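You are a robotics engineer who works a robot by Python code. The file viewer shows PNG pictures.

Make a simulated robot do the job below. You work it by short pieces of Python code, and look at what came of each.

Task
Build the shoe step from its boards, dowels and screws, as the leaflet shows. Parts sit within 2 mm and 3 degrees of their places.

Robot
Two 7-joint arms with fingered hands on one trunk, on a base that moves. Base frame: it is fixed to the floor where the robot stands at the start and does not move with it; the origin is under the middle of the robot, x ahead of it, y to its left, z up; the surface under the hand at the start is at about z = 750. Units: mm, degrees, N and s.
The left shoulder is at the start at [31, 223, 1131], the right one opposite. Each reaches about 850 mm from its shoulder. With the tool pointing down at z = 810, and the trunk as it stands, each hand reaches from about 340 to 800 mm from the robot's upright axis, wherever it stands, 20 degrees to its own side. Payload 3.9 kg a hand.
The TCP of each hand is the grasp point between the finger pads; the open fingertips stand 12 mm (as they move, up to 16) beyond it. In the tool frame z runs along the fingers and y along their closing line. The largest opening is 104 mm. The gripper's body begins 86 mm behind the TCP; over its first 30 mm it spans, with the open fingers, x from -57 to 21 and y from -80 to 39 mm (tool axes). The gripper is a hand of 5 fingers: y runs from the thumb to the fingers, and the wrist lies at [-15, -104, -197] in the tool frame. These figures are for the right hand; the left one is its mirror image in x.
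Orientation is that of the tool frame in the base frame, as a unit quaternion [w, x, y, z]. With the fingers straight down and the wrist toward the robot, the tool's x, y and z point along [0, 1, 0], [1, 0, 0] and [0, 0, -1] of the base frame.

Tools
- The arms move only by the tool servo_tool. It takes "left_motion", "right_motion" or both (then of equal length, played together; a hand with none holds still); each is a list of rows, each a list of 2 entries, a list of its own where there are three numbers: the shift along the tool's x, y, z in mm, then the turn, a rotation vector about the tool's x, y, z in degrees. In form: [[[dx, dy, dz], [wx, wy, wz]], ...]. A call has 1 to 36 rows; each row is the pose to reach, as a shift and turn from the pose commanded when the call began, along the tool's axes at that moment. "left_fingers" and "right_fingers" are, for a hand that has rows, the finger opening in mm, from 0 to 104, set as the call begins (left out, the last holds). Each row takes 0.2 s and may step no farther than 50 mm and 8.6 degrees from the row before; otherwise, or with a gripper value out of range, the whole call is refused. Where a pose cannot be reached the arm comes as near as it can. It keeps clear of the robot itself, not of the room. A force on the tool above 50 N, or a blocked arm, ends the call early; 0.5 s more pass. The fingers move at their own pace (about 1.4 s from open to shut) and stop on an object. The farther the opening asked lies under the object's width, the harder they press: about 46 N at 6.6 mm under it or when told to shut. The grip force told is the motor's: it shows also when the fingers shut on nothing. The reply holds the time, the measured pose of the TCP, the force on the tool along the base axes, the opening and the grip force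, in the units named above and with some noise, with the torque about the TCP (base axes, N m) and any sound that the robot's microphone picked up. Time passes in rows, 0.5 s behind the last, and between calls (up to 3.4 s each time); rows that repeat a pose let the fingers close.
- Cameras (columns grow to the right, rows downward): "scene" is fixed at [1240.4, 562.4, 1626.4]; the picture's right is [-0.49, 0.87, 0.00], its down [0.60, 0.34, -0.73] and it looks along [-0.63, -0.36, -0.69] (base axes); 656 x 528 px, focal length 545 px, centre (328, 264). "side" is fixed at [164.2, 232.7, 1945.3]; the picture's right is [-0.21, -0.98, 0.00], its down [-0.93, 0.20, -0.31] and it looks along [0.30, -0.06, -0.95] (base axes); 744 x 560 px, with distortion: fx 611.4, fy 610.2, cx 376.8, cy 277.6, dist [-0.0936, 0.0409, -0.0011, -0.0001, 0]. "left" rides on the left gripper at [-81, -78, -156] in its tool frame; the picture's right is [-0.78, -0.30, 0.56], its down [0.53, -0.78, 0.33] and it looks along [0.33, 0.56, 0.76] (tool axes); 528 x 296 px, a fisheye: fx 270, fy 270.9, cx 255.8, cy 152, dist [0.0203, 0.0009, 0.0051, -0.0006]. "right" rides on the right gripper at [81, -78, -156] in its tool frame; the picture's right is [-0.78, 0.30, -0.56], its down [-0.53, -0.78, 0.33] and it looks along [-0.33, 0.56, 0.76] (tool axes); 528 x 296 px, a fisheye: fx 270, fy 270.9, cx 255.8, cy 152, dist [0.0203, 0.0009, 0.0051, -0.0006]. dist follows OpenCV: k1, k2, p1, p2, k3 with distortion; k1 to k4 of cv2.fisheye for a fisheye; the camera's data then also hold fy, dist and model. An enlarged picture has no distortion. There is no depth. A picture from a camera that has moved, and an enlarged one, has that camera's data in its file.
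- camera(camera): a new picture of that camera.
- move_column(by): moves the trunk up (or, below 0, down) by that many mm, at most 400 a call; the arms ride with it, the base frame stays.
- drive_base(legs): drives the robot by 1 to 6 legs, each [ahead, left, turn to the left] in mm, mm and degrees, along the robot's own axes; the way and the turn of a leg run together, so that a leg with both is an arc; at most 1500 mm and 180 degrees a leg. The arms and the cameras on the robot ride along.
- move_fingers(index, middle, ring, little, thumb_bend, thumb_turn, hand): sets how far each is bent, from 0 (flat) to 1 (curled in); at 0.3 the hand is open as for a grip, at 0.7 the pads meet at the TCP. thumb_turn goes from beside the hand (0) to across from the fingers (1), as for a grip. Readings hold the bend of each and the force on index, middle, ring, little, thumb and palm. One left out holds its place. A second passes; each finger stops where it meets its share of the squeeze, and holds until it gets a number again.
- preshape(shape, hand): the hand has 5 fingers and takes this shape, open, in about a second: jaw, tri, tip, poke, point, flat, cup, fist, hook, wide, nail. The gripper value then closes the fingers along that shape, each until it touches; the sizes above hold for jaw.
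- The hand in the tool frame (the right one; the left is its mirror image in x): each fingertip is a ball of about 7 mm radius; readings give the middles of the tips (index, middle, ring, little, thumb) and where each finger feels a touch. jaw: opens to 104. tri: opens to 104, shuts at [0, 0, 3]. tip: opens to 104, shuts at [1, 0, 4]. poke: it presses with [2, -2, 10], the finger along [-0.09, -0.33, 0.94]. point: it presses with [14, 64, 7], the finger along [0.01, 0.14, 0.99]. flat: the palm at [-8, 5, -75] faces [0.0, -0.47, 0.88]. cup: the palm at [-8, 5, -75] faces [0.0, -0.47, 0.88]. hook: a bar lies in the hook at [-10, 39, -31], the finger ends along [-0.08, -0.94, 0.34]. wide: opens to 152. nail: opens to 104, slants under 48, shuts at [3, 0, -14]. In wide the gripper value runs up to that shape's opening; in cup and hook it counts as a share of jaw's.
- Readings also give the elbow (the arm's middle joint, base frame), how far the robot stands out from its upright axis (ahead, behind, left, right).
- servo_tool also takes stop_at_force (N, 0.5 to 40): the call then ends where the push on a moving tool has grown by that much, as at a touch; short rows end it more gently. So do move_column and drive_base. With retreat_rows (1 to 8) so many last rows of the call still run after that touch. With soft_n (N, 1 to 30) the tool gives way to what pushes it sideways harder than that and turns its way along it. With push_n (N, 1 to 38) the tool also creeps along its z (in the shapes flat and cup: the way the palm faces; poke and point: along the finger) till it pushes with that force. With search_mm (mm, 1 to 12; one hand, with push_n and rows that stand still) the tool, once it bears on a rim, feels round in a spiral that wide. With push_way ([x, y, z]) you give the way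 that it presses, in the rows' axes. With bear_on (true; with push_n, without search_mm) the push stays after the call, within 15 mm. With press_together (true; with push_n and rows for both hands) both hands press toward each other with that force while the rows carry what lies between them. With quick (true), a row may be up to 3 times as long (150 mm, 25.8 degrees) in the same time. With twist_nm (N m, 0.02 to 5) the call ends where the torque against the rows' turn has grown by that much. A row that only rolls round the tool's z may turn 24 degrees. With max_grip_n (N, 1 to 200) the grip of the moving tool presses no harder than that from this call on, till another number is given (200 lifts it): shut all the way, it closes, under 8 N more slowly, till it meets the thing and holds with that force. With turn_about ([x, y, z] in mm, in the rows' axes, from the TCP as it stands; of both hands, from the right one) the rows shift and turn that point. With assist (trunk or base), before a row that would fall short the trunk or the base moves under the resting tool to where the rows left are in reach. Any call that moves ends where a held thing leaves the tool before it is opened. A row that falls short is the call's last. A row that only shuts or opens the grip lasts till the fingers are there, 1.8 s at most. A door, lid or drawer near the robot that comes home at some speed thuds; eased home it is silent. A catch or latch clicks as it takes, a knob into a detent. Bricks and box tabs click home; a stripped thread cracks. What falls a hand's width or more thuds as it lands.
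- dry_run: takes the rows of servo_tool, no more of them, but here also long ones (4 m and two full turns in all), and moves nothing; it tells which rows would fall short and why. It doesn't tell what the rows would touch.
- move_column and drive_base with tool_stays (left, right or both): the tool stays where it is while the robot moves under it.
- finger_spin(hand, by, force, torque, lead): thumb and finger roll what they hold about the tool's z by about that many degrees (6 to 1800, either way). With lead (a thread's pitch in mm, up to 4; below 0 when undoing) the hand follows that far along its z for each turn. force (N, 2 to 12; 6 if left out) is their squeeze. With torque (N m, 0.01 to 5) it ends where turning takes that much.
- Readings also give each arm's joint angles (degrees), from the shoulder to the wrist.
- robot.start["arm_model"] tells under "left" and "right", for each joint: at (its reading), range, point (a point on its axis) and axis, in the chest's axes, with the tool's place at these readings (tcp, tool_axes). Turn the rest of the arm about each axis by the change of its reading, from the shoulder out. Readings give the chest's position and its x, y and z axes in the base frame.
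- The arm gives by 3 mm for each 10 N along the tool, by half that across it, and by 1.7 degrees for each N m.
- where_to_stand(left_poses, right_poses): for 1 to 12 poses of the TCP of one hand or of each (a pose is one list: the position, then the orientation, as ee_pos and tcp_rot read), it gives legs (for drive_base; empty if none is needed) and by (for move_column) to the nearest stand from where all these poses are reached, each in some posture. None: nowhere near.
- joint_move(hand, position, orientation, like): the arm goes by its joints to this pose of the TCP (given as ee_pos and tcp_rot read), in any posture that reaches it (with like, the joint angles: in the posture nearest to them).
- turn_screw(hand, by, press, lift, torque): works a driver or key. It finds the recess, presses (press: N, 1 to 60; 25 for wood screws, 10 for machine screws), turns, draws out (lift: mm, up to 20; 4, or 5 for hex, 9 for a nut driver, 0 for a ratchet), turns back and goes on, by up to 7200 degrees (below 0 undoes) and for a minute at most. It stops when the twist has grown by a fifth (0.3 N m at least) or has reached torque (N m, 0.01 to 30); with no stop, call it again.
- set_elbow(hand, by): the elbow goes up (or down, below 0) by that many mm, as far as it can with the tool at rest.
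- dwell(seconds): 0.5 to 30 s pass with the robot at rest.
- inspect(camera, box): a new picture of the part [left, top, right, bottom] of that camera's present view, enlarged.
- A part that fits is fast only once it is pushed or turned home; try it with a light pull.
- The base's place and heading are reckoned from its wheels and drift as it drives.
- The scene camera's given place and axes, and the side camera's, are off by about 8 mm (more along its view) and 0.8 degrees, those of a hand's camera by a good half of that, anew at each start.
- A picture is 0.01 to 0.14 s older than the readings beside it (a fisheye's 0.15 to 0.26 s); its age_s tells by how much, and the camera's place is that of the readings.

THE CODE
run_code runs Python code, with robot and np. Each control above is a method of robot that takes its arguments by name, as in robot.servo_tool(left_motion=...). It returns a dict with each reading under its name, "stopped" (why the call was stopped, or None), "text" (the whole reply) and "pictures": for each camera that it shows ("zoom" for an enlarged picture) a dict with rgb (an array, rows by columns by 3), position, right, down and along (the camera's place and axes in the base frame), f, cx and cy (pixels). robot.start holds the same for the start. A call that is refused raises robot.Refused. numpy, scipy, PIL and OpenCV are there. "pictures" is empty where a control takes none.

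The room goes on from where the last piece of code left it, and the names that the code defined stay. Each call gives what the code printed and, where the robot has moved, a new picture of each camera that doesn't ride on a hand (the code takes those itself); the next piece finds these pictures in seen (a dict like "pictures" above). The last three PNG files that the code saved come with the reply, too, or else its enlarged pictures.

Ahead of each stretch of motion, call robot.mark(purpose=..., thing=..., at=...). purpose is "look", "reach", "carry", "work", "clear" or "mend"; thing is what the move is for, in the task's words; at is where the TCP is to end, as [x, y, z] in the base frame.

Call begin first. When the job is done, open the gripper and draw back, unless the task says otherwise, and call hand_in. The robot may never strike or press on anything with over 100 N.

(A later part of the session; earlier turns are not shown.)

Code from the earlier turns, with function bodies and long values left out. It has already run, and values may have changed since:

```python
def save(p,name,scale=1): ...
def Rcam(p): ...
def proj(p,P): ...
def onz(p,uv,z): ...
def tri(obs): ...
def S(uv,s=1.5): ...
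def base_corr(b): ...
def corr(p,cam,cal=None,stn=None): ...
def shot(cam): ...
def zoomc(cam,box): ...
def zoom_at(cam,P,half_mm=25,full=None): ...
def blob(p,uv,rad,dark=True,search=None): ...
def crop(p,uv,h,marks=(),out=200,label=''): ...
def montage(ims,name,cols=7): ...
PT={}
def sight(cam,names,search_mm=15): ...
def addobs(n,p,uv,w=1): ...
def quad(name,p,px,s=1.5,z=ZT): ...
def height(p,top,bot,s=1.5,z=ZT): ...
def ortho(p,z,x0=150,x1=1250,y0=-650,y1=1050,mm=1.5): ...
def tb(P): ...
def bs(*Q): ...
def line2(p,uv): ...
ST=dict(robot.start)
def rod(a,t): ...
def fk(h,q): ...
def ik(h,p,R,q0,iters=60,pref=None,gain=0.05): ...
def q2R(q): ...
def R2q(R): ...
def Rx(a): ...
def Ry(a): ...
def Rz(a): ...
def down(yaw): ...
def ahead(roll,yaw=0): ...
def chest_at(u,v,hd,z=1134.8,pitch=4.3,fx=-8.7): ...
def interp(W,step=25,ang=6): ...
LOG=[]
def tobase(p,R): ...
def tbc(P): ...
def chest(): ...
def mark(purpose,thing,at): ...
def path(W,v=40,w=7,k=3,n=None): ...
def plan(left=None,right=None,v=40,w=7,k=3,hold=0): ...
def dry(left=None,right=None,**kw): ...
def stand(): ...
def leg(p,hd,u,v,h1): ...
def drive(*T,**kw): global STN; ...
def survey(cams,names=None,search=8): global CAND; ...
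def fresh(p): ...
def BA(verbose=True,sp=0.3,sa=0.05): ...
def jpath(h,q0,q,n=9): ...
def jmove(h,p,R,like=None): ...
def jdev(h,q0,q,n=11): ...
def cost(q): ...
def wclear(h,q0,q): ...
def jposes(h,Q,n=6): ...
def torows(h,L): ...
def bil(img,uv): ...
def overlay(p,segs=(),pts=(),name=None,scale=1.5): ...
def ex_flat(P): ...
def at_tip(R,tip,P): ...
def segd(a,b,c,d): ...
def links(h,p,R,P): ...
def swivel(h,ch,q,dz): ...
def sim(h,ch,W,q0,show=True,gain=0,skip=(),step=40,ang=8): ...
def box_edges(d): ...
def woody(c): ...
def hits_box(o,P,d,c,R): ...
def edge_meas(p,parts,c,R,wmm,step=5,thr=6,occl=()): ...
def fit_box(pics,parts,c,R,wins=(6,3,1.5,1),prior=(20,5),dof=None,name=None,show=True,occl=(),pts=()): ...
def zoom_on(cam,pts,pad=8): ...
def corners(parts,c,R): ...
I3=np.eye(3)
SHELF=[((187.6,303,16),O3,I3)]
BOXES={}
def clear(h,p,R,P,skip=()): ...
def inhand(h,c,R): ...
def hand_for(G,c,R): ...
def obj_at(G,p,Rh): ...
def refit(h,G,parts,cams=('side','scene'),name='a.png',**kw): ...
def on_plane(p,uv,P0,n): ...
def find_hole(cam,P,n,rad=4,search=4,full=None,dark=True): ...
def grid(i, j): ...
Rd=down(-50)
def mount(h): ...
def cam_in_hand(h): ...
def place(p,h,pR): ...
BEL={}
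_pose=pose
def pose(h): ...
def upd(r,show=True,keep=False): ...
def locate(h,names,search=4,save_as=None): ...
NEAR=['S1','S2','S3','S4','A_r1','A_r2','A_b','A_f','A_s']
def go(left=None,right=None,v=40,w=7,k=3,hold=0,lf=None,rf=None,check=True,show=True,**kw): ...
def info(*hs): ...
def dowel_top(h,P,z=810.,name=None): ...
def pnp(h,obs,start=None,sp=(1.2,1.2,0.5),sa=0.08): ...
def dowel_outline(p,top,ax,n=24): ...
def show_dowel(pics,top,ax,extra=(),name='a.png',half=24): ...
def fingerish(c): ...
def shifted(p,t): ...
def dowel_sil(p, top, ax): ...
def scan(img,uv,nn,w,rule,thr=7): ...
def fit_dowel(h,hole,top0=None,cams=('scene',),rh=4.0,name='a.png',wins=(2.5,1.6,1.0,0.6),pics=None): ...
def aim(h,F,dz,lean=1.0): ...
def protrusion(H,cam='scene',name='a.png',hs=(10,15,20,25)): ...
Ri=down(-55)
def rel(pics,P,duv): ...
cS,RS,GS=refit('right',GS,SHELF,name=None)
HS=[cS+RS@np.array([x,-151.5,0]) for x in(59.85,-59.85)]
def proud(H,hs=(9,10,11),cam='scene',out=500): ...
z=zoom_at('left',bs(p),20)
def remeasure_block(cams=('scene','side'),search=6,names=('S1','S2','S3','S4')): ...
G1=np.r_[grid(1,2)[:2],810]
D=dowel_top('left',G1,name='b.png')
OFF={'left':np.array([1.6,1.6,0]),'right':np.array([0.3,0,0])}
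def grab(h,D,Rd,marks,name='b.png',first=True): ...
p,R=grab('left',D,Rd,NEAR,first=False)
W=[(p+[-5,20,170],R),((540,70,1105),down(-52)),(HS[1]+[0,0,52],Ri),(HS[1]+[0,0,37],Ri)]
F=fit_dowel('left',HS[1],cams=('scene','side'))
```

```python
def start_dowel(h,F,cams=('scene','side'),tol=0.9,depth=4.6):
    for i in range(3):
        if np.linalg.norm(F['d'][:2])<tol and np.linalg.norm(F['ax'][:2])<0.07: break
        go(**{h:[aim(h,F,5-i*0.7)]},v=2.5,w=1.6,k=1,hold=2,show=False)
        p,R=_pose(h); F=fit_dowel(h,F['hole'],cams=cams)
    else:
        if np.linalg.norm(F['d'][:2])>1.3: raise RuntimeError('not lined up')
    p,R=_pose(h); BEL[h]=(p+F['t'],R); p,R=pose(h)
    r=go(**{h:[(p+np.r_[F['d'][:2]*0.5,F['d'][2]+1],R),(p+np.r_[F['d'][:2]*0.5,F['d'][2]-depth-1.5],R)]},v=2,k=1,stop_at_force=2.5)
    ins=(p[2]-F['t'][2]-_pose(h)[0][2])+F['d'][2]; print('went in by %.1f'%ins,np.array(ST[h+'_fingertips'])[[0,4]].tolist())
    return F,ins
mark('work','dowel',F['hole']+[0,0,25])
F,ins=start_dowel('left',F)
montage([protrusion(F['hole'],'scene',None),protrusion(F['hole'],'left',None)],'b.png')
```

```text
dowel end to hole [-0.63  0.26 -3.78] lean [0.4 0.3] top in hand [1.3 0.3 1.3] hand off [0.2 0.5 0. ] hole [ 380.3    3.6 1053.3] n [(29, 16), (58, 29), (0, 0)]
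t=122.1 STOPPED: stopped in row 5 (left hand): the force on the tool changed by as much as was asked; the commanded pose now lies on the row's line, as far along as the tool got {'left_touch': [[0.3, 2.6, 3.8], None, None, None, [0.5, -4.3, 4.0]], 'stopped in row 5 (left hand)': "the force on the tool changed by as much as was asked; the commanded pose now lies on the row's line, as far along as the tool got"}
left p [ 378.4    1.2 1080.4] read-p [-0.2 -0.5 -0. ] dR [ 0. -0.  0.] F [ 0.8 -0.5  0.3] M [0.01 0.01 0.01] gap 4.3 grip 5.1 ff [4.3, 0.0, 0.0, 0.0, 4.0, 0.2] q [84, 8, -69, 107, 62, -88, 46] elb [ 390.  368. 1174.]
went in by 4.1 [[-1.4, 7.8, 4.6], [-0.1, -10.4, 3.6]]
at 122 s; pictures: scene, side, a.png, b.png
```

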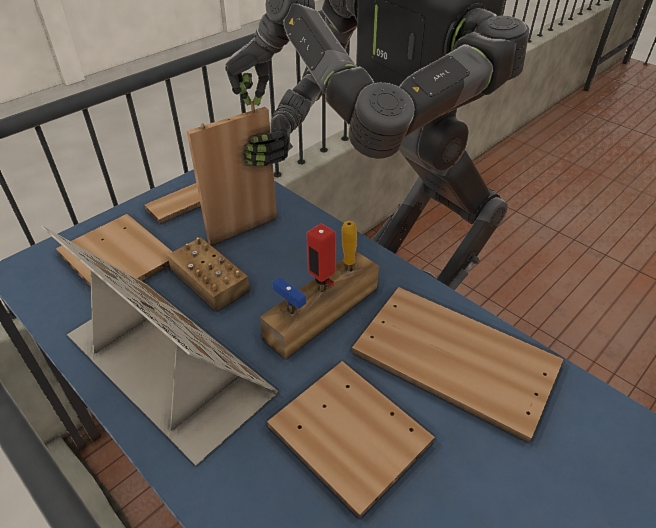

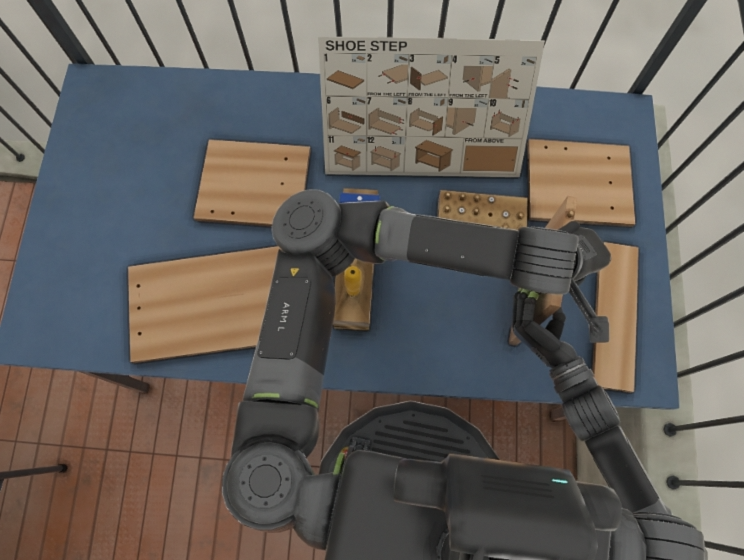

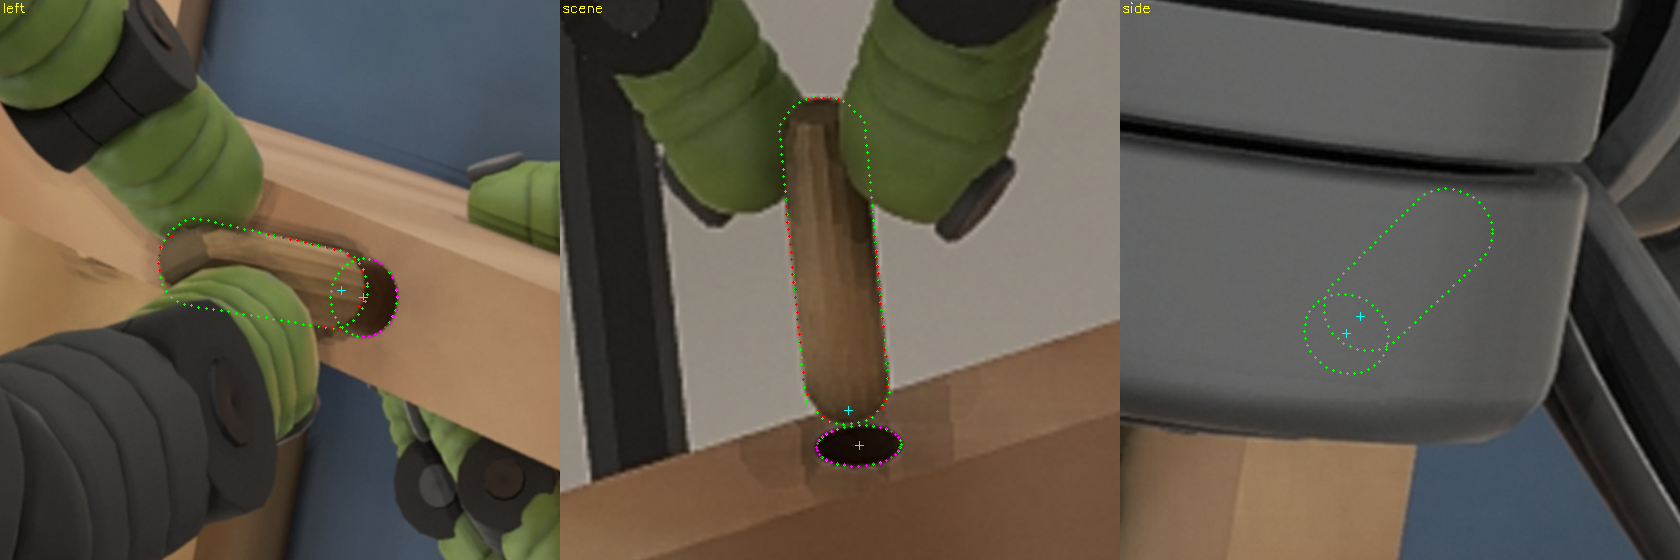

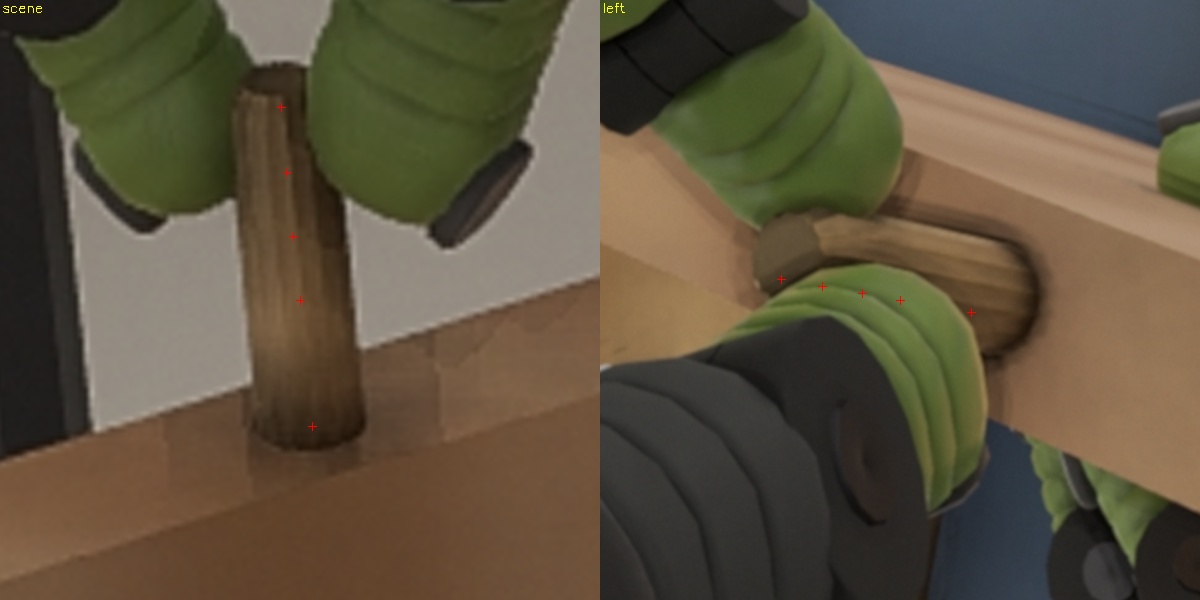

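```python
def fingertip_over(h,H,Ri,proud_=26):
    key='lf' if h=='left' else 'rf'; sx=-1 if h=='left' else 1
    p,R=pose(h); C=p+R@np.array([0.3*sx,-0.8,3.7]); C=np.r_[C[:2],H[2]+proud_]     # the dowel's top, as the pinch holds it
    go(**{h:[(p+[0,0,0.01],R)]},k=1,hold=1,show=False,**{key:18})
    pp=C+[0,0,4]-Ri@np.array([1.5*sx,17.0,12.0])
    go(**{h:[(np.r_[p[:2],pp[2]+1],R),(pp+[0,0,1],Ri),(pp,Ri)]},v=10,k=2,hold=2)
    montage([protrusion(H+[0,0,14],c,None,hs=(proud_-14,)) for c in('scene',h)],'a.png')
p,R=pose('left')
go(left=[(p+[0,0,-3],R)],v=1.5,k=1)
BEL['left']=(_pose('left')[0]+F['t'],R)
fingertip_over('left',F['hole'],Ri)
```

```text
t=122.8  {'left_touch': [[0.1, 3.2, 3.7], None, None, None, [0.5, -5.3, 2.7]]}
left p [ 378.4    1.2 1077.4] read-p [ 0.6 -0.9  1.2] dR [-0.1 -0.  -0.1] F [-0.2 -0.3  3.2] M [0.01 0.02 0.  ] gap 4.4 grip 5.3 ff [4.5, 0.0, 0.0, 0.0, 4.6, 0.0] q [83, 8, -69, 107, 62, -88, 45] elb [ 390.  364. 1172.]
t=126.1  {'left_mean force': [0.04, 0.37, 0.09], 'right_mean force': [0.36, 0.41, -2.98]}
left p [ 369.9   16.3 1095.3] read-p [-2.1  1.1 -0.1] dR [-0.4  0.2  0. ] F [-0.2  0.2 -0.6] M [-0.01 -0.02 -0.02] gap 17.2 grip 0.1 ff [0.1, 0.0, 0.0, 0.1, 0.0, 0.0] q [83, 11, -67, 113, 63, -88, 47] elb [ 387.  383. 1172.]
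at 126 s; pictures: scene, side, a.png
```

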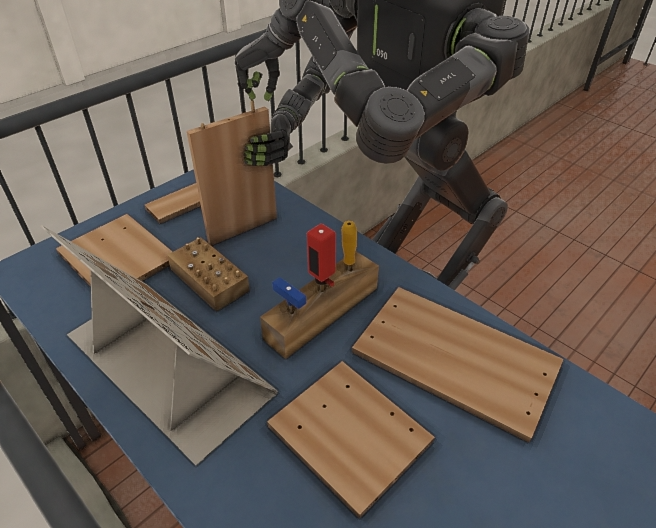

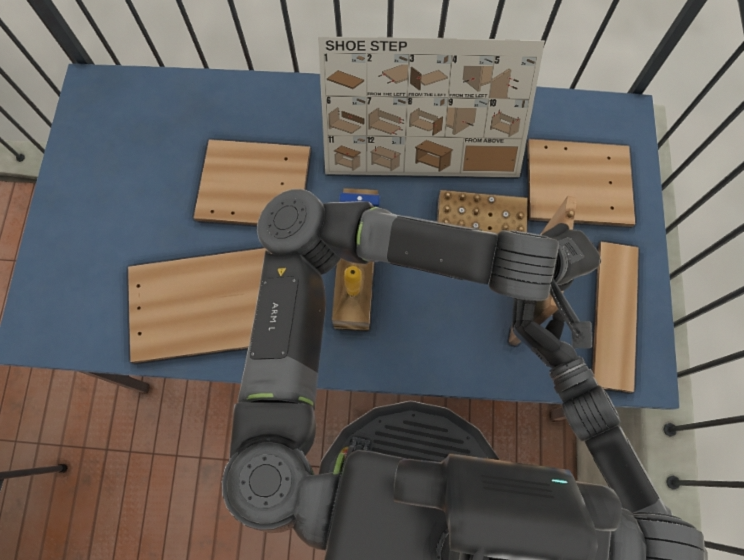

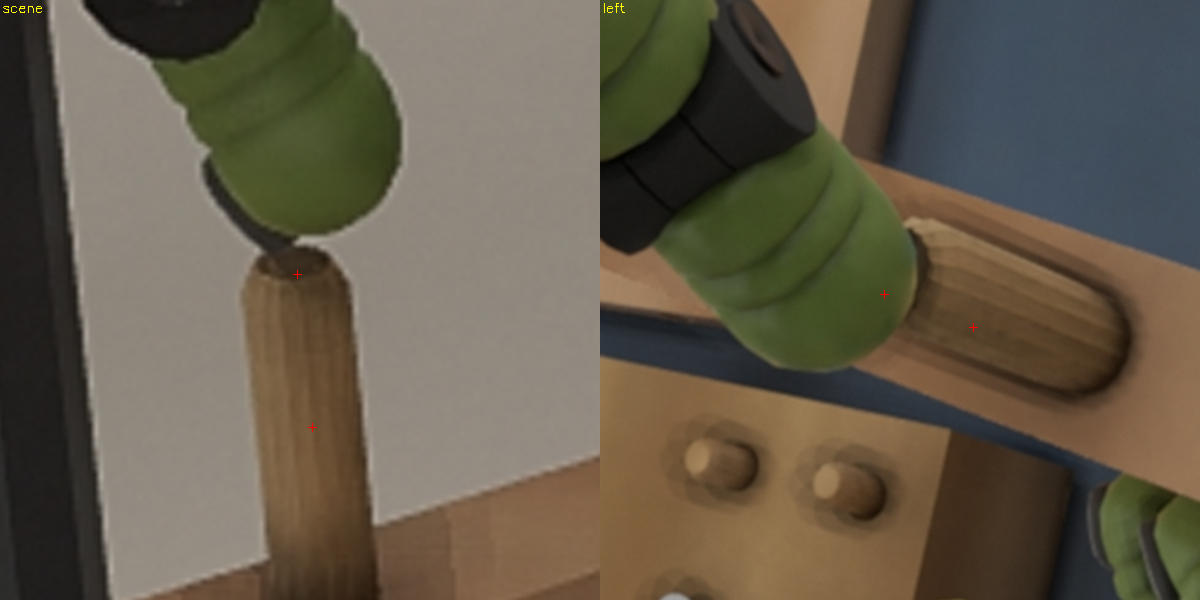

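```python
def press(h,H,corr_=(0,0),drift=(0,0),F_=39,proud_=26,lift=True):
    p,R=pose(h); c=np.r_[corr_,0]; L=proud_-10+4+0.68*44
    r=go(**{h:[(p+c+[0,0,-2],R),(p+c+np.r_[drift,-L],R)]},v=3,k=1,stop_at_force=F_)
    print('dowel proud by about %.1f'%(_pose(h)[0][2]-12-H[2]))
    return r
press('left',F['hole'],(1.3,-1.0),(0,2))
montage([protrusion(F['hole'],'scene',None),proud(F['hole'],out=600)],'a.png')
```

```text
t=129.7 STOPPED: stopped in row 16 (left hand): the force on the tool changed by as much as was asked; the commanded pose now lies on the row's line, as far along as the tool got {'stopped in row 16 (left hand)': "the force on the tool changed by as much as was asked; the commanded pose now lies on the row's line, as far along as the tool got"}
left p [ 375.7   12.  1073.6] read-p [-2.1  1.1 -0.1] dR [-0.4  0.2  0. ] F [-0.2 -0.7  0. ] M [0. 0. 0.] gap 18.6 grip 0.0 ff [0.1, 0.0, 0.0, 0.1, 0.0, 0.0] q [80, 12, -68, 114, 58, -85, 48] elb [ 383.  389. 1153.]
dowel proud by about 8.2
at 130 s; pictures: scene, side, a.png
```

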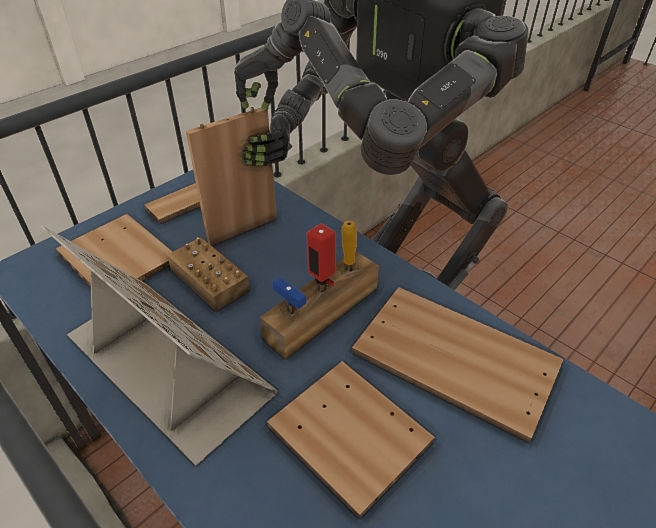

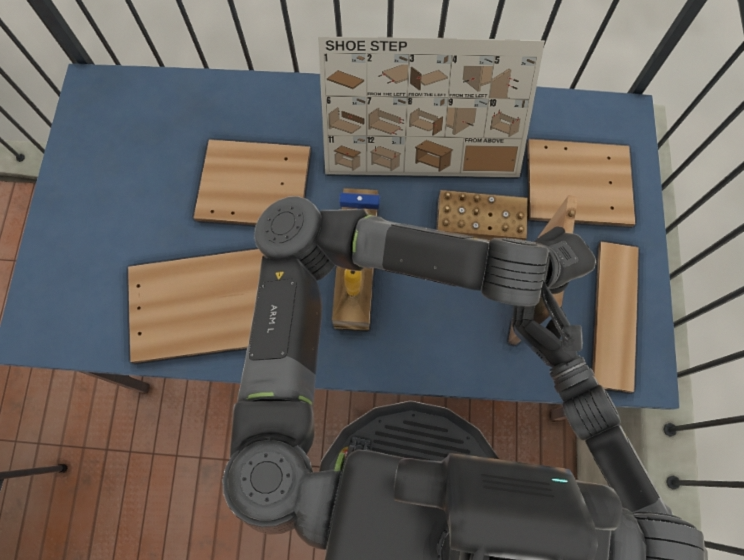

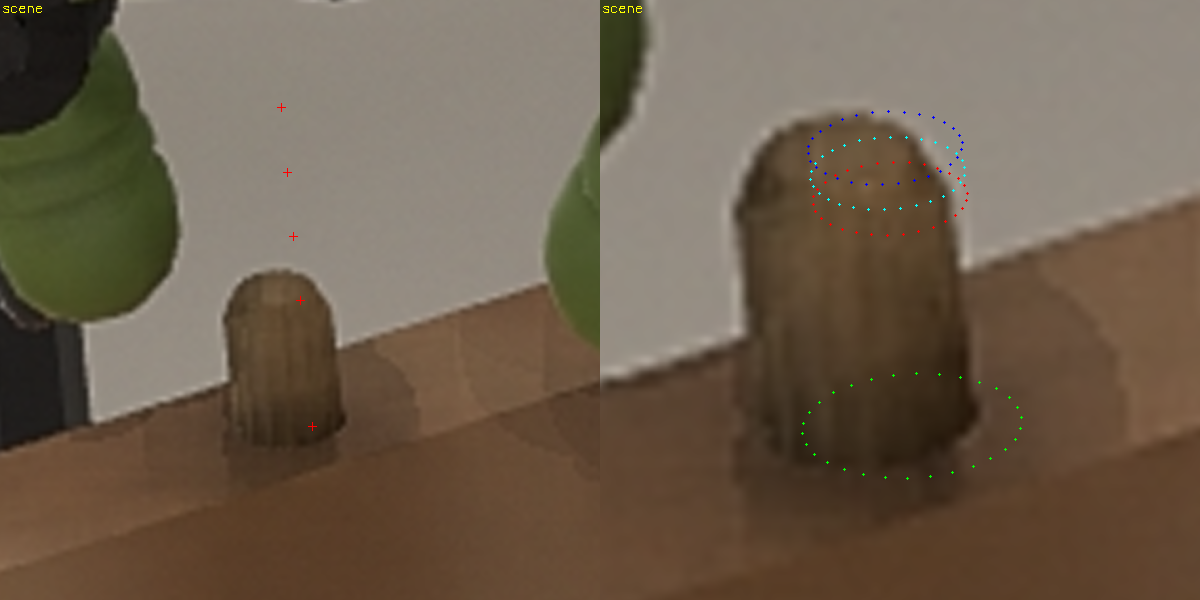

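```python
print(LOG[-1][:1500]); info()
cS,RS,GS=refit('right',GS,SHELF,name=None); BOXES['shelf']=(SHELF[0][0],cS,RS)
HS=[cS+RS@np.array([x,-151.5,0]) for x in(59.85,-59.85)]; print(HS)
montage([proud(HS[0],out=600),proud(HS[1],out=600),protrusion(HS[1],'scene',None)],'a.png')
```

```text
time_s: 129.7
left_ee_pos: [362.5, -94.6, 1073.5]
left_tcp_rot: [0.025, 0.986, 0.165, -0.003]
left_wrist_force: [-0.4, -0.6, 0.0]
left_moment: [0.0, 0.0, 0.0]
left_finger_gap: 18.6
left_grasp_force: 0.0
left_shape: tip
left_bend: [0.56, 0.93, 0.95, 0.96, 0.62, 1.0]
left_finger forces: [0.1, 0.0, 0.0, 0.1, 0.0, 0.0]
left_fingertips: [[1.8, 23.4, 5.7], [7.5, -3.7, -47.5], [25.2, -7.6, -55.2], [36.1, -8.9, -62.6], [-0.2, -17.1, 3.4]]
left_joint angles: [79.8, 12.4, -68.2, 114.3, 57.6, -85.0, 47.5]
left_elbow: [474.2, 264.9, 1153.1]
right_ee_pos: [391.7, -117.5, 955.8]
right_tcp_rot: [0.7, 0.102, 0.676, -0.206]
right_wrist_force: [-0.8, 0.3, -3.7]
right_moment: [-0.02, 0.03, -0.01]
right_finger_gap: 3.9
right_grasp_force: 45.8
right_shape: jaw
right_bend: [0.68, 0.69, 0.7, 0.71, 0.65, 1.0]
right_finger forces: [29.1, 8.1, 4.7, 3.3, 45.5, 0.0]
right_fingertips: [[5.4, 9.8, 3.9], [-11.0, 8.7, 3.6], [-26.9, 7.6, -1.3], [-41.7, 4.0, -13.1], [1.1, -14.0, 3.4]]
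right_touch: [[5.8, 7.1, 3.7], [-11.0, 4.3, 4.1], [-27.3, 2.2, -0.2], [-42.0, 0.3, -12.9], [1.1, -9.8, 3.0]]
right_joint angles: [-10.6, 33.9, -27.1, 129.3, -1.7, -13.6, -73.5]
right_elbow: [-118.9, -206.5, 934.2]
left joints allow a turn about the tool's z of: [200.0, -140.0]
trunk travel left (down, up): [-324.0, 67.0]
robot x, y, heading: [62.6, 146.7, -24.1]
stands out: [433.0, 353.0, 343.0, 474.0]
chest position: [37.6, 158.0, 1210.0]
chest axes: [[0.9158, -0.4012, -0.0184], [0.4013, 0.916, 0.0005], [0.0166, -0.0078, 0.9998
left p [ 375.7   12.  1073.6] read-p [-2.1  1.1 -0.1] dR [-0.4  0.2  0. ] F [-0.2 -0.7  0. ] M [0. 0. 0.] gap 18.6 grip 0.0 ff [0.1, 0.0, 0.0, 0.1, 0.0, 0.0] q [80, 12, -68, 114, 58, -85, 48] elb [ 383.  389. 1153.]
right p [408.   -0.9 955.8] read-p [0. 0. 0.] dR [0. 0. 0.] F [-0.9  0.1 -3.7] M [-0.03  0.02 -0.01] gap 3.9 grip 45.8 ff [29.1, 8.1, 4.7, 3.3, 45.5, 0.0] q [-11, 34, -27, 129, -2, -14, -74] elb [ -59. -226.  934.]
fit c [440.28  -7.09 902.12] axes [[0.9843, -0.1764, -0.0009], [0.0008, 0.0097, -1.0], [0.1764, 0.9843, 0.0097]] n/med [(124, 0.15), (280, 0.13)]
in hand [55.3  6.6 29.3] moved [-0.3  2.3 -1.2] turned [-0.69  0.14  0.89]
[array([ 499.07,  -19.13, 1053.56]), array([ 381.24,    1.99, 1053.67])]
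at 130 s; pictures: a.png
```

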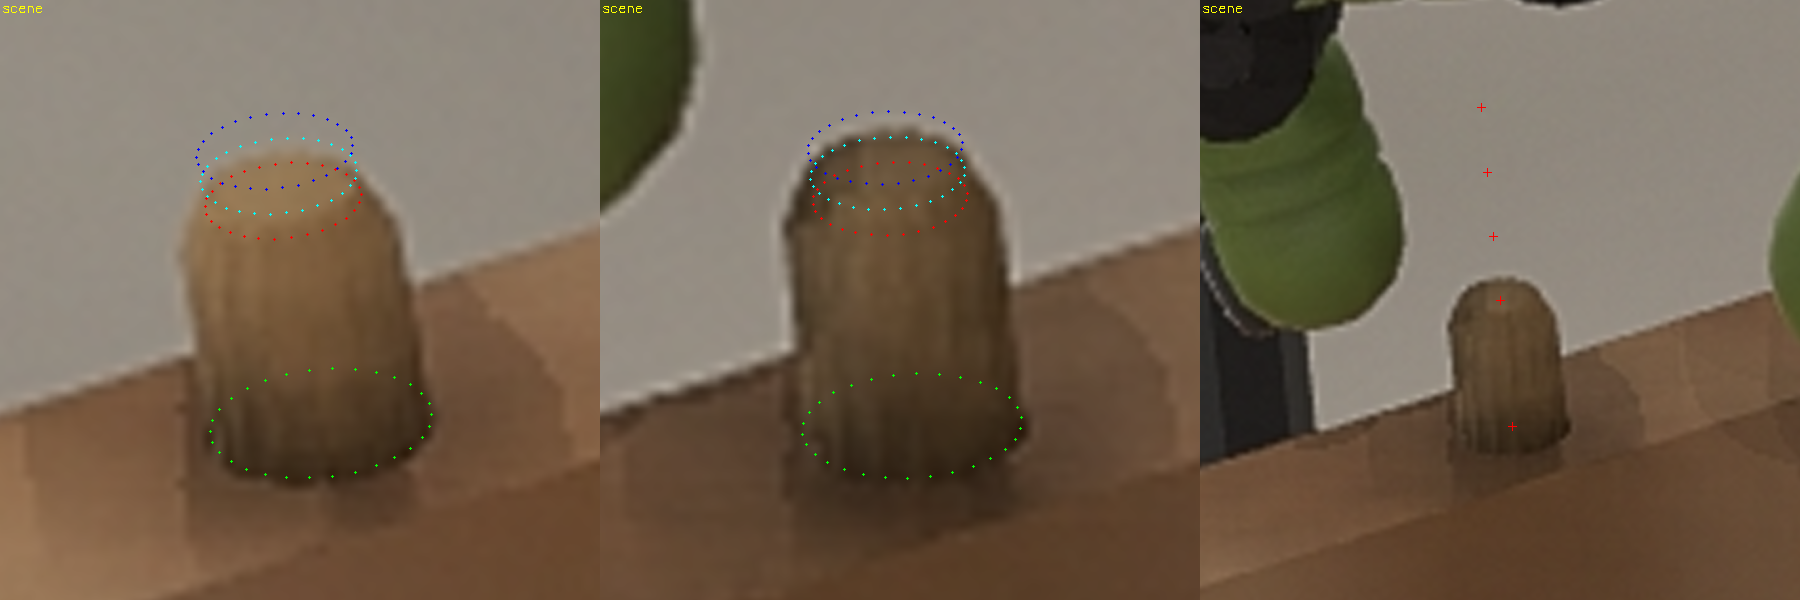

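```python
QUIET={'left'}
BEL.clear(); pl_,Rl_=pose('left'); pr_,Rr_=pose('right')
print('edge depth at x=-50,0,20:',[round(float((GS[0]+GS[1]@np.array([-93.8,y,0]))[2]),1) for y in(-105,-55,-35)],GS[1].T)
ay=np.degrees(np.arctan2(GS[1][2,1],GS[1][0,1])); print('turn about y',ay)
Rn=Rr_@Ry(-ay); pn=pr_+RS[:,0]*9
WL=[(pl_+[0,10,45],down(-55)),((430,200,1130),down(-25)),((492,325,1060),down(0))]
sim('left',chest(),[pose('left')]+WL,ST['left_joint angles'])
mark('clear','dowel',(492,325,1060))
go(left=WL,v=35,k=3,lf=60)
mark('reach','shelf board',pn)
go(right=[(pr_+[0,0,0.01],Rr_)],k=1,hold=1,rf=24)
go(right=[(pn,Rn)],v=2.5,w=1,k=1,hold=1)
print(ST['right_fingertips'])
cS,RS,GS=refit('right',GS,SHELF,name=None)
print('edge depth:',[round(float((GS[0]+GS[1]@np.array([-93.8,y,0]))[2]),1) for y in(-105,-55,-35)])
save(zoomc('right',[200,60,430,290]),'a.png',1.6)
save(zoom_at('side',bs(pose('right')[0]+[-60,0,20]),80),'b.png',1.4)
```

```text
edge depth at x=-50,0,20: [-57.4, -60.7, -62.0] [[ 0.07 -0.01  1.  ]
 [ 0.99  0.15 -0.07]
 [-0.14  0.99  0.02]]
turn about y -3.8116524263356
  [ 374.   23. 1118.] [ 86  11 -64 111  66 -90  46] err 0.0 elbow [ 388.  384. 1187.] clear (81, 'hand', 'shelf')
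  [ 430.  200. 1130.] [  84   37  -57  125   67 -101   60] err 0.0 elbow [ 355.  526. 1188.] clear (115, 'hand', 'shelf')
  [ 492.  325. 1060.] [ 73  54 -59 124  55 -97  66] err 0.0 elbow [ 292.  610. 1157.] clear (109, 'hand', 'drv')
t=133.5  {'right_touch': [[5.9, 7.1, 4.1], [-10.4, 4.2, 3.8], [-26.9, 1.5, -0.3], [-41.6, -0.5, -13.0], [0.1, -10.4, 2.6]]}
left p [ 492.  325. 1060.] read-p [-0.8 -0.1  1.9] dR [-0.   0.2 -0.2] F [-0.   0.1  0.1] M [0.01 0.01 0.  ] gap 58.0 grip 0.1 ff [0.1, 0.1, 0.0, 0.1, 0.0, 0.0] q [74, 54, -59, 124, 55, -97, 66] elb [ 295.  610. 1157.]
t=135.5  
right p [408.   -0.9 955.8] read-p [ 0.5 -1.2 -2.1] dR [0. 0. 0.] F [ 0.1  0.5 -0.5] M [-0.03 -0.01 -0.02] gap 22.5 grip 0.0 ff [0.0, 0.0, 0.2, 0.0, 0.0, 0.0] q [-11, 34, -27, 129, -2, -13, -73] elb [ -60. -226.  935.]
t=136.7  
right p [416.9  -2.5 955.8] read-p [ 0.6 -0.9 -1.5] dR [0.2 0.2 0. ] F [-0.5  0.8  0.3] M [-0.03 -0.01 -0.03] gap 22.5 grip 0.0 ff [0.0, 0.0, 0.0, 0.0, 0.0, 0.0] q [-7, 35, -28, 130, 1, -19, -72] elb [ -45. -235.  934.]
[[6.1, 18.6, 4.3], [-10.5, 19.0, 4.1], [-27.1, 20.2, 0.0], [-43.0, 21.4, -11.8], [-0.4, -20.6, 2.9]]
fit c [440.5   -5.06 901.95] axes [[0.9841, -0.1776, 0.0007], [0.0005, -0.0011, -1.0], [0.1776, 0.9841, -0.001]] n/med [(225, 0.09), (283, 0.12)]
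in hand [53.1  8.7 23.8] moved [-2.2  2.1 -5.5] turned [ 0.06 -3.88 -0.62]
edge depth: [-70.2, -70.1, -70.1]
at 137 s; pictures: scene, side, a.png, b.png
```

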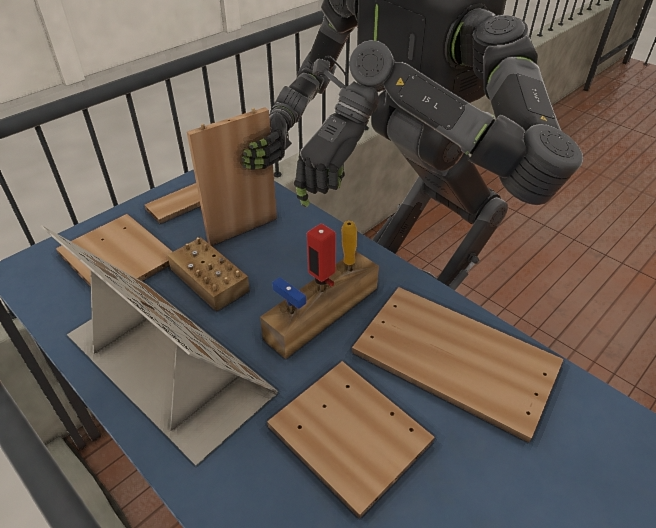

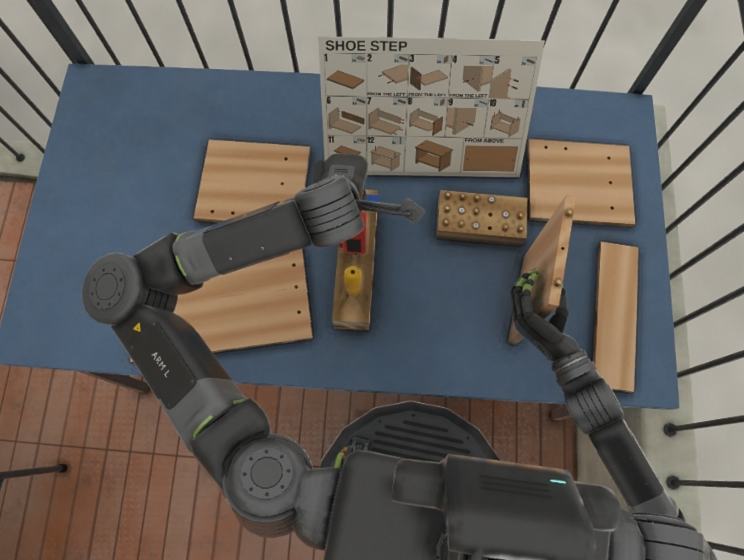

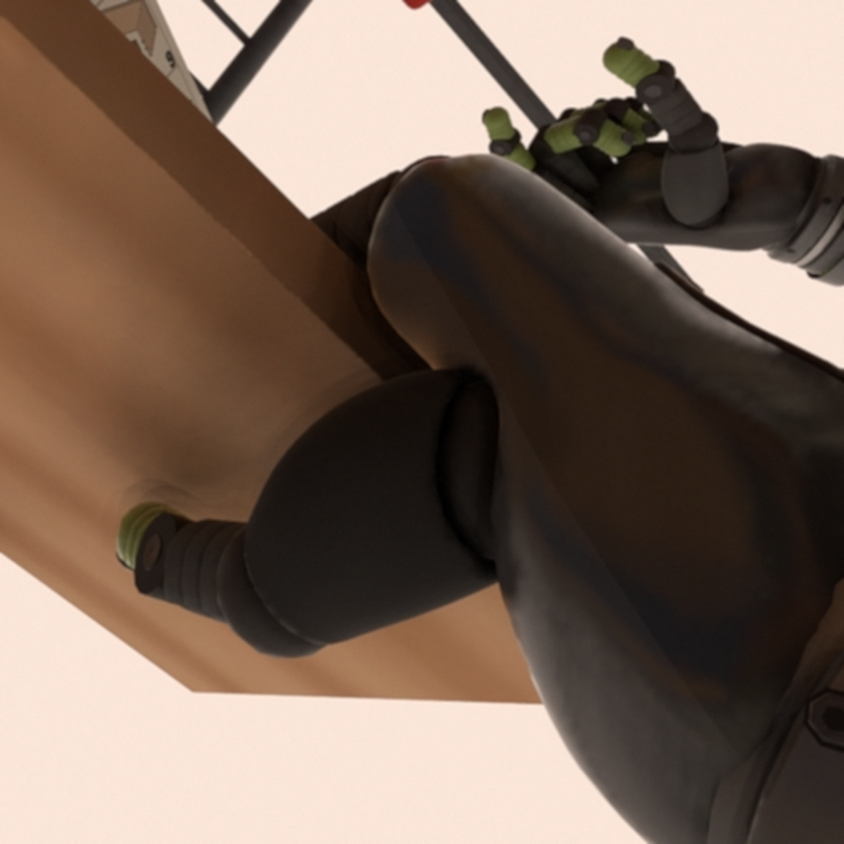

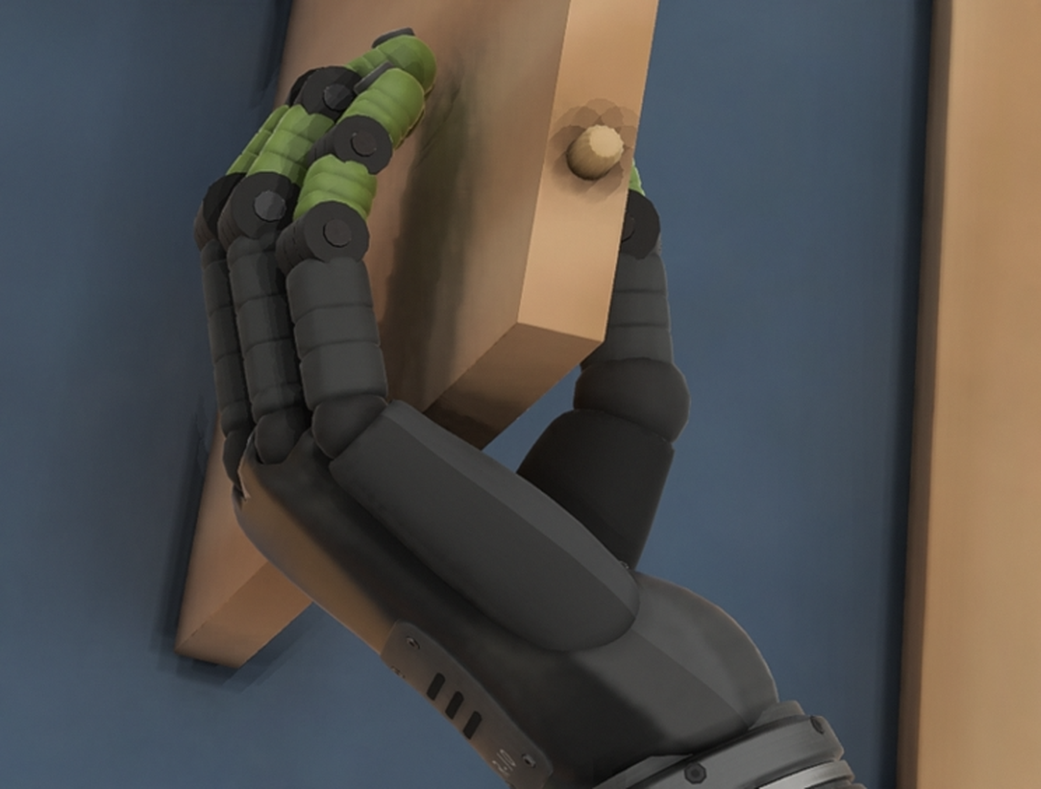

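```python
for i in range(3):
    p,R=pose('right')
    go(right=[(p+RS[:,0]*(3 if i==0 else 2),R)],v=1.5,k=1)
    if ST['right_finger forces'][5]>0.5 or ST['right_finger forces'][4]>0.5 or tb(ST['right_wrist_force'])[0]<-1.5: break
p,R=pose('right')
go(right=[(p+[0,0,0.01],R)],k=1,hold=2,rf=0)
cS,RS,GS=refit('right',GS,SHELF,name=None)
print('edge depth:',[round(float((GS[0]+GS[1]@np.array([-93.8,y,0]))[2]),1) for y in(-105,-55,-35)])
save(zoomc('right',[200,60,430,290]),'a.png',1.2)
```

```text
t=137.5  
right p [419.8  -3.  955.8] read-p [ 1.1 -0.2 -1.3] dR [0.2 0.2 0. ] F [-0.8  0.1  0.2] M [-0.02  0.02  0.  ] gap 22.5 grip 0.2 ff [0.0, 0.1, 0.1, 0.1, 0.0, 0.3] q [-7, 35, -28, 129, 2, -19, -71] elb [ -39. -234.  937.]
t=138.1  
right p [421.8  -3.4 955.8] read-p [ 0.  -1.1 -1.6] dR [0.2 0.2 0. ] F [ 0.1 -0.1 -0.6] M [-0.   -0.02 -0.03] gap 22.5 grip 0.0 ff [0.0, 0.1, 0.0, 0.1, 0.0, 0.1] q [-6, 35, -28, 129, 2, -19, -71] elb [ -40. -235.  936.]
t=138.9  
right p [423.8  -3.7 955.8] read-p [ 0.7  0.2 -1.5] dR [0.2 0.2 0. ] F [-0.7 -0.2  0.3] M [ 0.01  0.   -0.01] gap 22.5 grip 0.2 ff [0.1, 0.1, 0.0, 0.0, 0.0, 0.6] q [-6, 35, -28, 129, 2, -19, -71] elb [ -35. -235.  937.]
t=140.4  {'left_mean force': [0.03, 0.14, -0.06], 'right_mean force': [-0.47, 0.17, 0.31], 'right_touch': [[7.0, 6.8, 4.9], [-11.2, 2.9, 4.2], [-26.6, 0.9, 1.2], None, [0.8, -10.5, 2.9]]}
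right p [423.8  -3.7 955.8] read-p [2.1 0.  0.6] dR [ 0.1  0.  -0.1] F [-0.4 -0.5  1.4] M [-0.14  0.11  0.02] gap 2.6 grip 46.1 ff [24.9, 11.8, 6.6, 0.1, 43.9, 0.6] q [-6, 35, -29, 129, 2, -19, -71] elb [ -36. -236.  936.]
fit c [440.03  -7.91 902.08] axes [[0.9841, -0.1775, 0.0007], [0.0037, 0.0171, -0.9998], [0.1775, 0.984, 0.0175]] n/med [(238, 0.07), (290, 0.13)]
in hand [53.4  5.9 16.8] moved [ 0.3 -2.8 -7. ] turned [-0.01 -0.01  1.06]
edge depth: [-77.2, -77.1, -77.1]
at 140 s; pictures: scene, side, a.png
```

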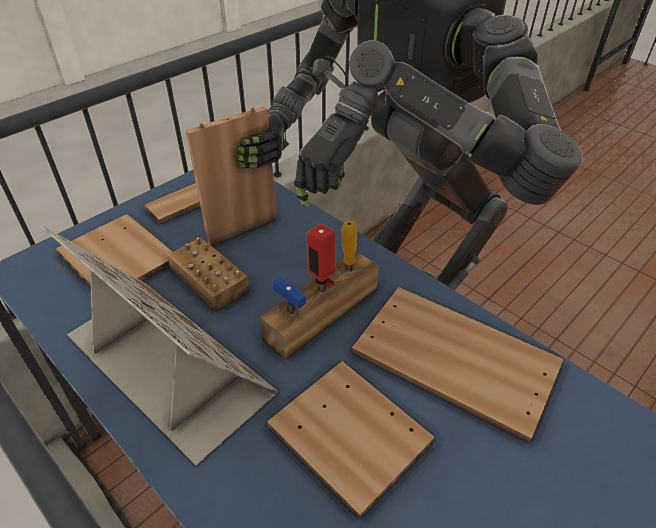

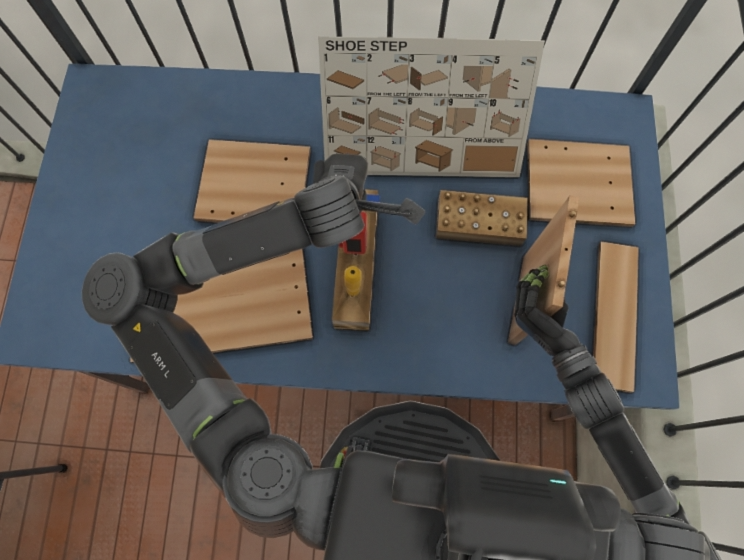

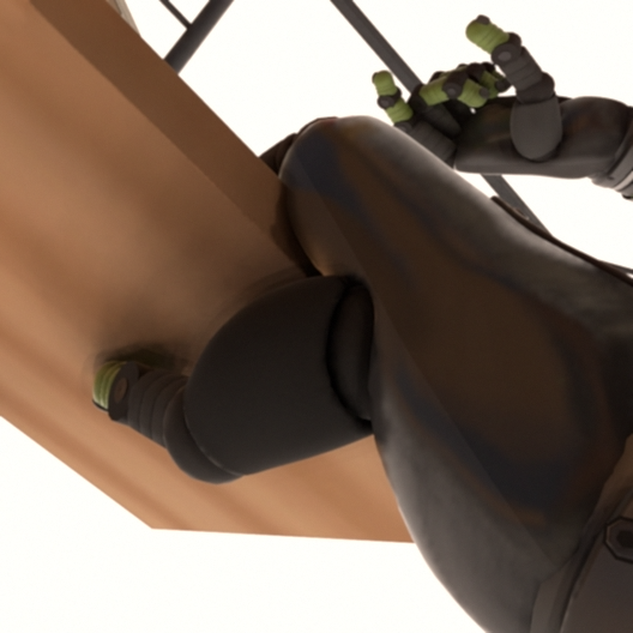

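```python
for n in['A_f','A_s','A_b','A_r1','A_r2']: print(n,tb(PT[n]))
Af,Ab=tb(PT['A_f']),tb(PT['A_b']); yawA=np.degrees(np.arctan2(*(Ab-Af)[[1,0]])); Am=(Af+Ab)/2; Am[2]=766
RM=Rz(yawA)@Rx(90); cM=Am+[0,0,151.5]
BOXES.clear()
pr_,Rr_=pose('right'); pM,RMh=hand_for(GS,cM,RM); print(pM,RMh.T)
WF=[(pr_+[0,0,30],Rr_),((440,-30,1000),ahead(-55,-7)),((490,-100,985),ahead(0,-3)),((590,-175,950),ahead(55,0)),(pM+[-25,5,48],RMh),(pM+[0,0,28],RMh)]
sim('right',chest(),[pose('right')]+WF+[(pM,RMh)],ST['right_joint angles'])
SHELF_D=SHELF+[((8,10,8),np.array([x,-156.5,0]),I3) for x in(-59.85,59.85)]
for p,R in plan(right=WF,v=22,w=6.5)['right'][::3]:
    C=corners(SHELF_D,*obj_at(GS,p,R)); print(C.min(0).round(0),C.max(0).round(0))
dry(right=WF,v=22,w=6.5)
```

```text
A_f [ 652.01 -202.23  766.03]
A_s [ 711.93 -202.4   766.02]
A_b [ 771.79 -202.38  766.06]
A_r1 [787.91 -63.56 766.07]
A_r2 [ 787.91 -107.55  766.03]
[ 695.19 -204.43  863.79] [[ 0.    0.15  0.99]
 [-0.01 -0.99  0.15]
 [ 1.   -0.01  0.  ]]
  [424.  -4. 986.] [ -3  37 -28 133   4 -25 -70] err 0.0 elbow [ -25. -244.  941.] clear (79, 'elbow', 'handrail')
  [ 440.  -30. 1000.] [ -8  30 -20 120  18  11 -54] err 0.0 elbow [ -47. -212.  924.] clear (83, 'elbow', 'handrail')
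  [ 490. -100.  985.] [  0  21 -20  98  40  40 -26] err 0.0 elbow [  -3. -169.  901.] clear (75, 'wrist', 'table')
  [ 590. -175.  950.] [ 15   7 -11  78  66  39  -2] err 0.0 elbow [  90. -105.  898.] clear (63, 'wrist', 'table')
  [ 670. -199.  912.] [30  0 -7 55 76 37 11] err 0.0 elbow [176. -82. 934.] clear (71, 'wrist', 'table')
  [ 695. -204.  892.] [ 39   1 -12  37  71  42  25] err 0.0 elbow [214. -91. 963.] clear (55, 'wrist', 'table')
  [ 695. -204.  864.] [ 44   1 -17  21  66  47  37] err 0.0 elbow [237. -89. 984.] clear (27, 'wrist', 'table')
[346. -35. 758.] [ 534.   19. 1071.]
[347. -57. 786.] [ 544.   48. 1095.]
[351. -96. 813.] [ 559.   98. 1090.]
[ 360. -133.  857.] [ 574.  131. 1070.]
[ 378. -172.  908.] [ 590.  138. 1035.]
[ 397. -200.  969.] [604. 124. 998.]
[ 424. -218.  939.] [ 625.   90. 1047.]
[ 461. -227.  897.] [ 656.   35. 1095.]
[ 497. -226.  862.] [ 688.  -40. 1129.]
[ 546. -217.  829.] [ 734. -120. 1134.]
[ 601. -208.  797.] [ 789. -187. 1110.]
dry 33 rows: ['every row is in reach']
at 140 s; pictures: scene, side
```

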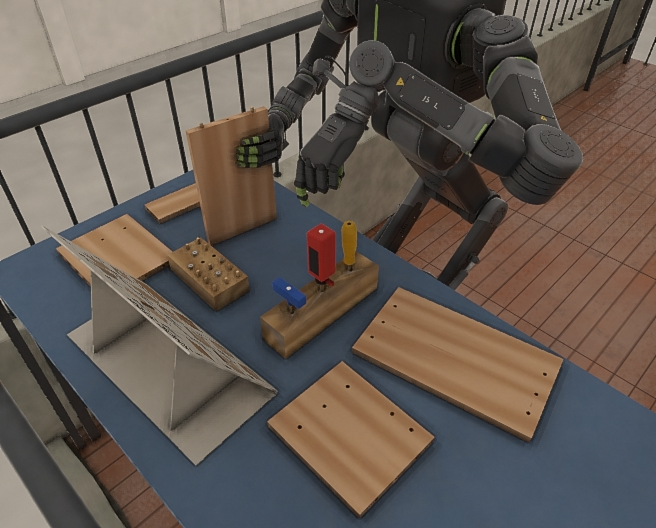

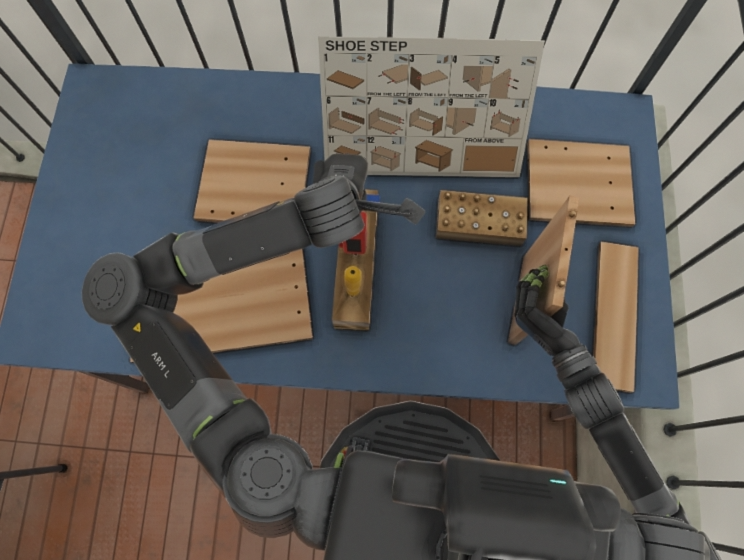

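```python
import inspect as _insp
info()
print('pM',pM,'cM',cM); print(RMh); print(RM); print(GS)
for w in WF: print(np.round(w[0],1))
```

```text
left p [ 492.  325. 1060.] read-p [-1.  -0.2  2. ] dR [-0.   0.2 -0.2] F [ 0.2 -0.5 -0.6] M [-0.01  0.01  0.04] gap 58.0 grip 0.2 ff [0.1, 0.1, 0.0, 0.0, 0.0, 0.0] q [74, 54, -59, 124, 55, -97, 66] elb [ 295.  610. 1157.]
right p [423.8  -3.7 955.8] read-p [2.1 0.  0.6] dR [ 0.1  0.  -0.1] F [-0.4 -0.5  1.4] M [-0.14  0.11  0.02] gap 2.6 grip 46.1 ff [24.9, 11.8, 6.6, 0.1, 43.9, 0.6] q [-6, 35, -29, 129, 2, -19, -71] elb [ -36. -236.  936.]
pM [ 695.19 -204.43  863.79] cM [ 711.9  -202.31  917.5 ]
[[ 0.   -0.01  1.  ]
 [ 0.15 -0.99 -0.01]
 [ 0.99  0.15  0.  ]]
[[ 1.  0. -0.]
 [-0.  0. -1.]
 [ 0.  1.  0.]]
(array([53.4 ,  5.91, 16.77]), array([[ 0.  ,  0.99, -0.15],
       [-0.01,  0.15,  0.99],
       [ 1.  ,  0.  ,  0.01]]))
[423.8  -3.7 985.8]
[ 440  -30 1000]
[ 490 -100  985]
[ 590 -175  950]
[ 670.2 -199.4  911.8]
[ 695.2 -204.4  891.8]
at 140 s; pictures: none, as the robot has not moved
```

```python
p=shot('scene'); save(p,'a.png',1.6)
p=shot('side'); save(p,'b.png',1.6)
print(stand(), chest())
print(NEAR)
print({k:np.round(tb(v),1).tolist() for k,v in PT.items()})
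```

```text
(array([ 19.21, 162.99]), np.float64(-7.750626734511994)) (array([  -8.08,  167.9 , 1211.  ]), array([[ 0.99,  0.13,  0.02],
       [-0.13,  0.99, -0.  ],
       [-0.02, -0.  ,  1.  ]]))
['S1', 'S2', 'S3', 'S4', 'A_r1', 'A_r2', 'A_b', 'A_f', 'A_s']
{'B_f': [721.8, 500.0, 766.0], 'B_s': [661.9, 501.3, 766.1], 'B_b': [602.0, 502.6, 766.0], 'B_r2': [588.0, 597.8, 766.0], 'B_r1': [588.9, 641.8, 766.0], 'A_r1': [787.9, -63.6, 766.1], 'A_r2': [787.9, -107.5, 766.0], 'A_b': [771.8, -202.4, 766.1], 'A_f': [652.0, -202.2, 766.0], 'A_s': [711.9, -202.4, 766.0], 'T_l1': [416.2, 770.0, 766.1], 'T_ls': [370.2, 760.4, 766.1], 'T_l2': [318.4, 749.6, 766.0], 'T_r1': [481.2, 457.1, 766.1], 'T_rs': [435.4, 447.5, 766.1], 'T_r2': [383.5, 436.8, 766.0], 'S1': [575.7, 94.8, 805.1], 'S2': [606.6, 123.8, 805.1], 'S3': [604.3, 33.8, 805.1], 'S4': [635.6, 63.2, 805.1], 'key': [582.4, 327.2, 886.3], 'drv': [496.9, 328.8, 976.1], 'oS1': [587.4, 99.7, 805.1], 'oS2': [617.4, 129.6, 805.1], 'oS3': [617.2, 39.7, 805.1], 'oS4': [647.3, 69.6, 805.1]}
at 140 s; pictures: a.png, b.png
```

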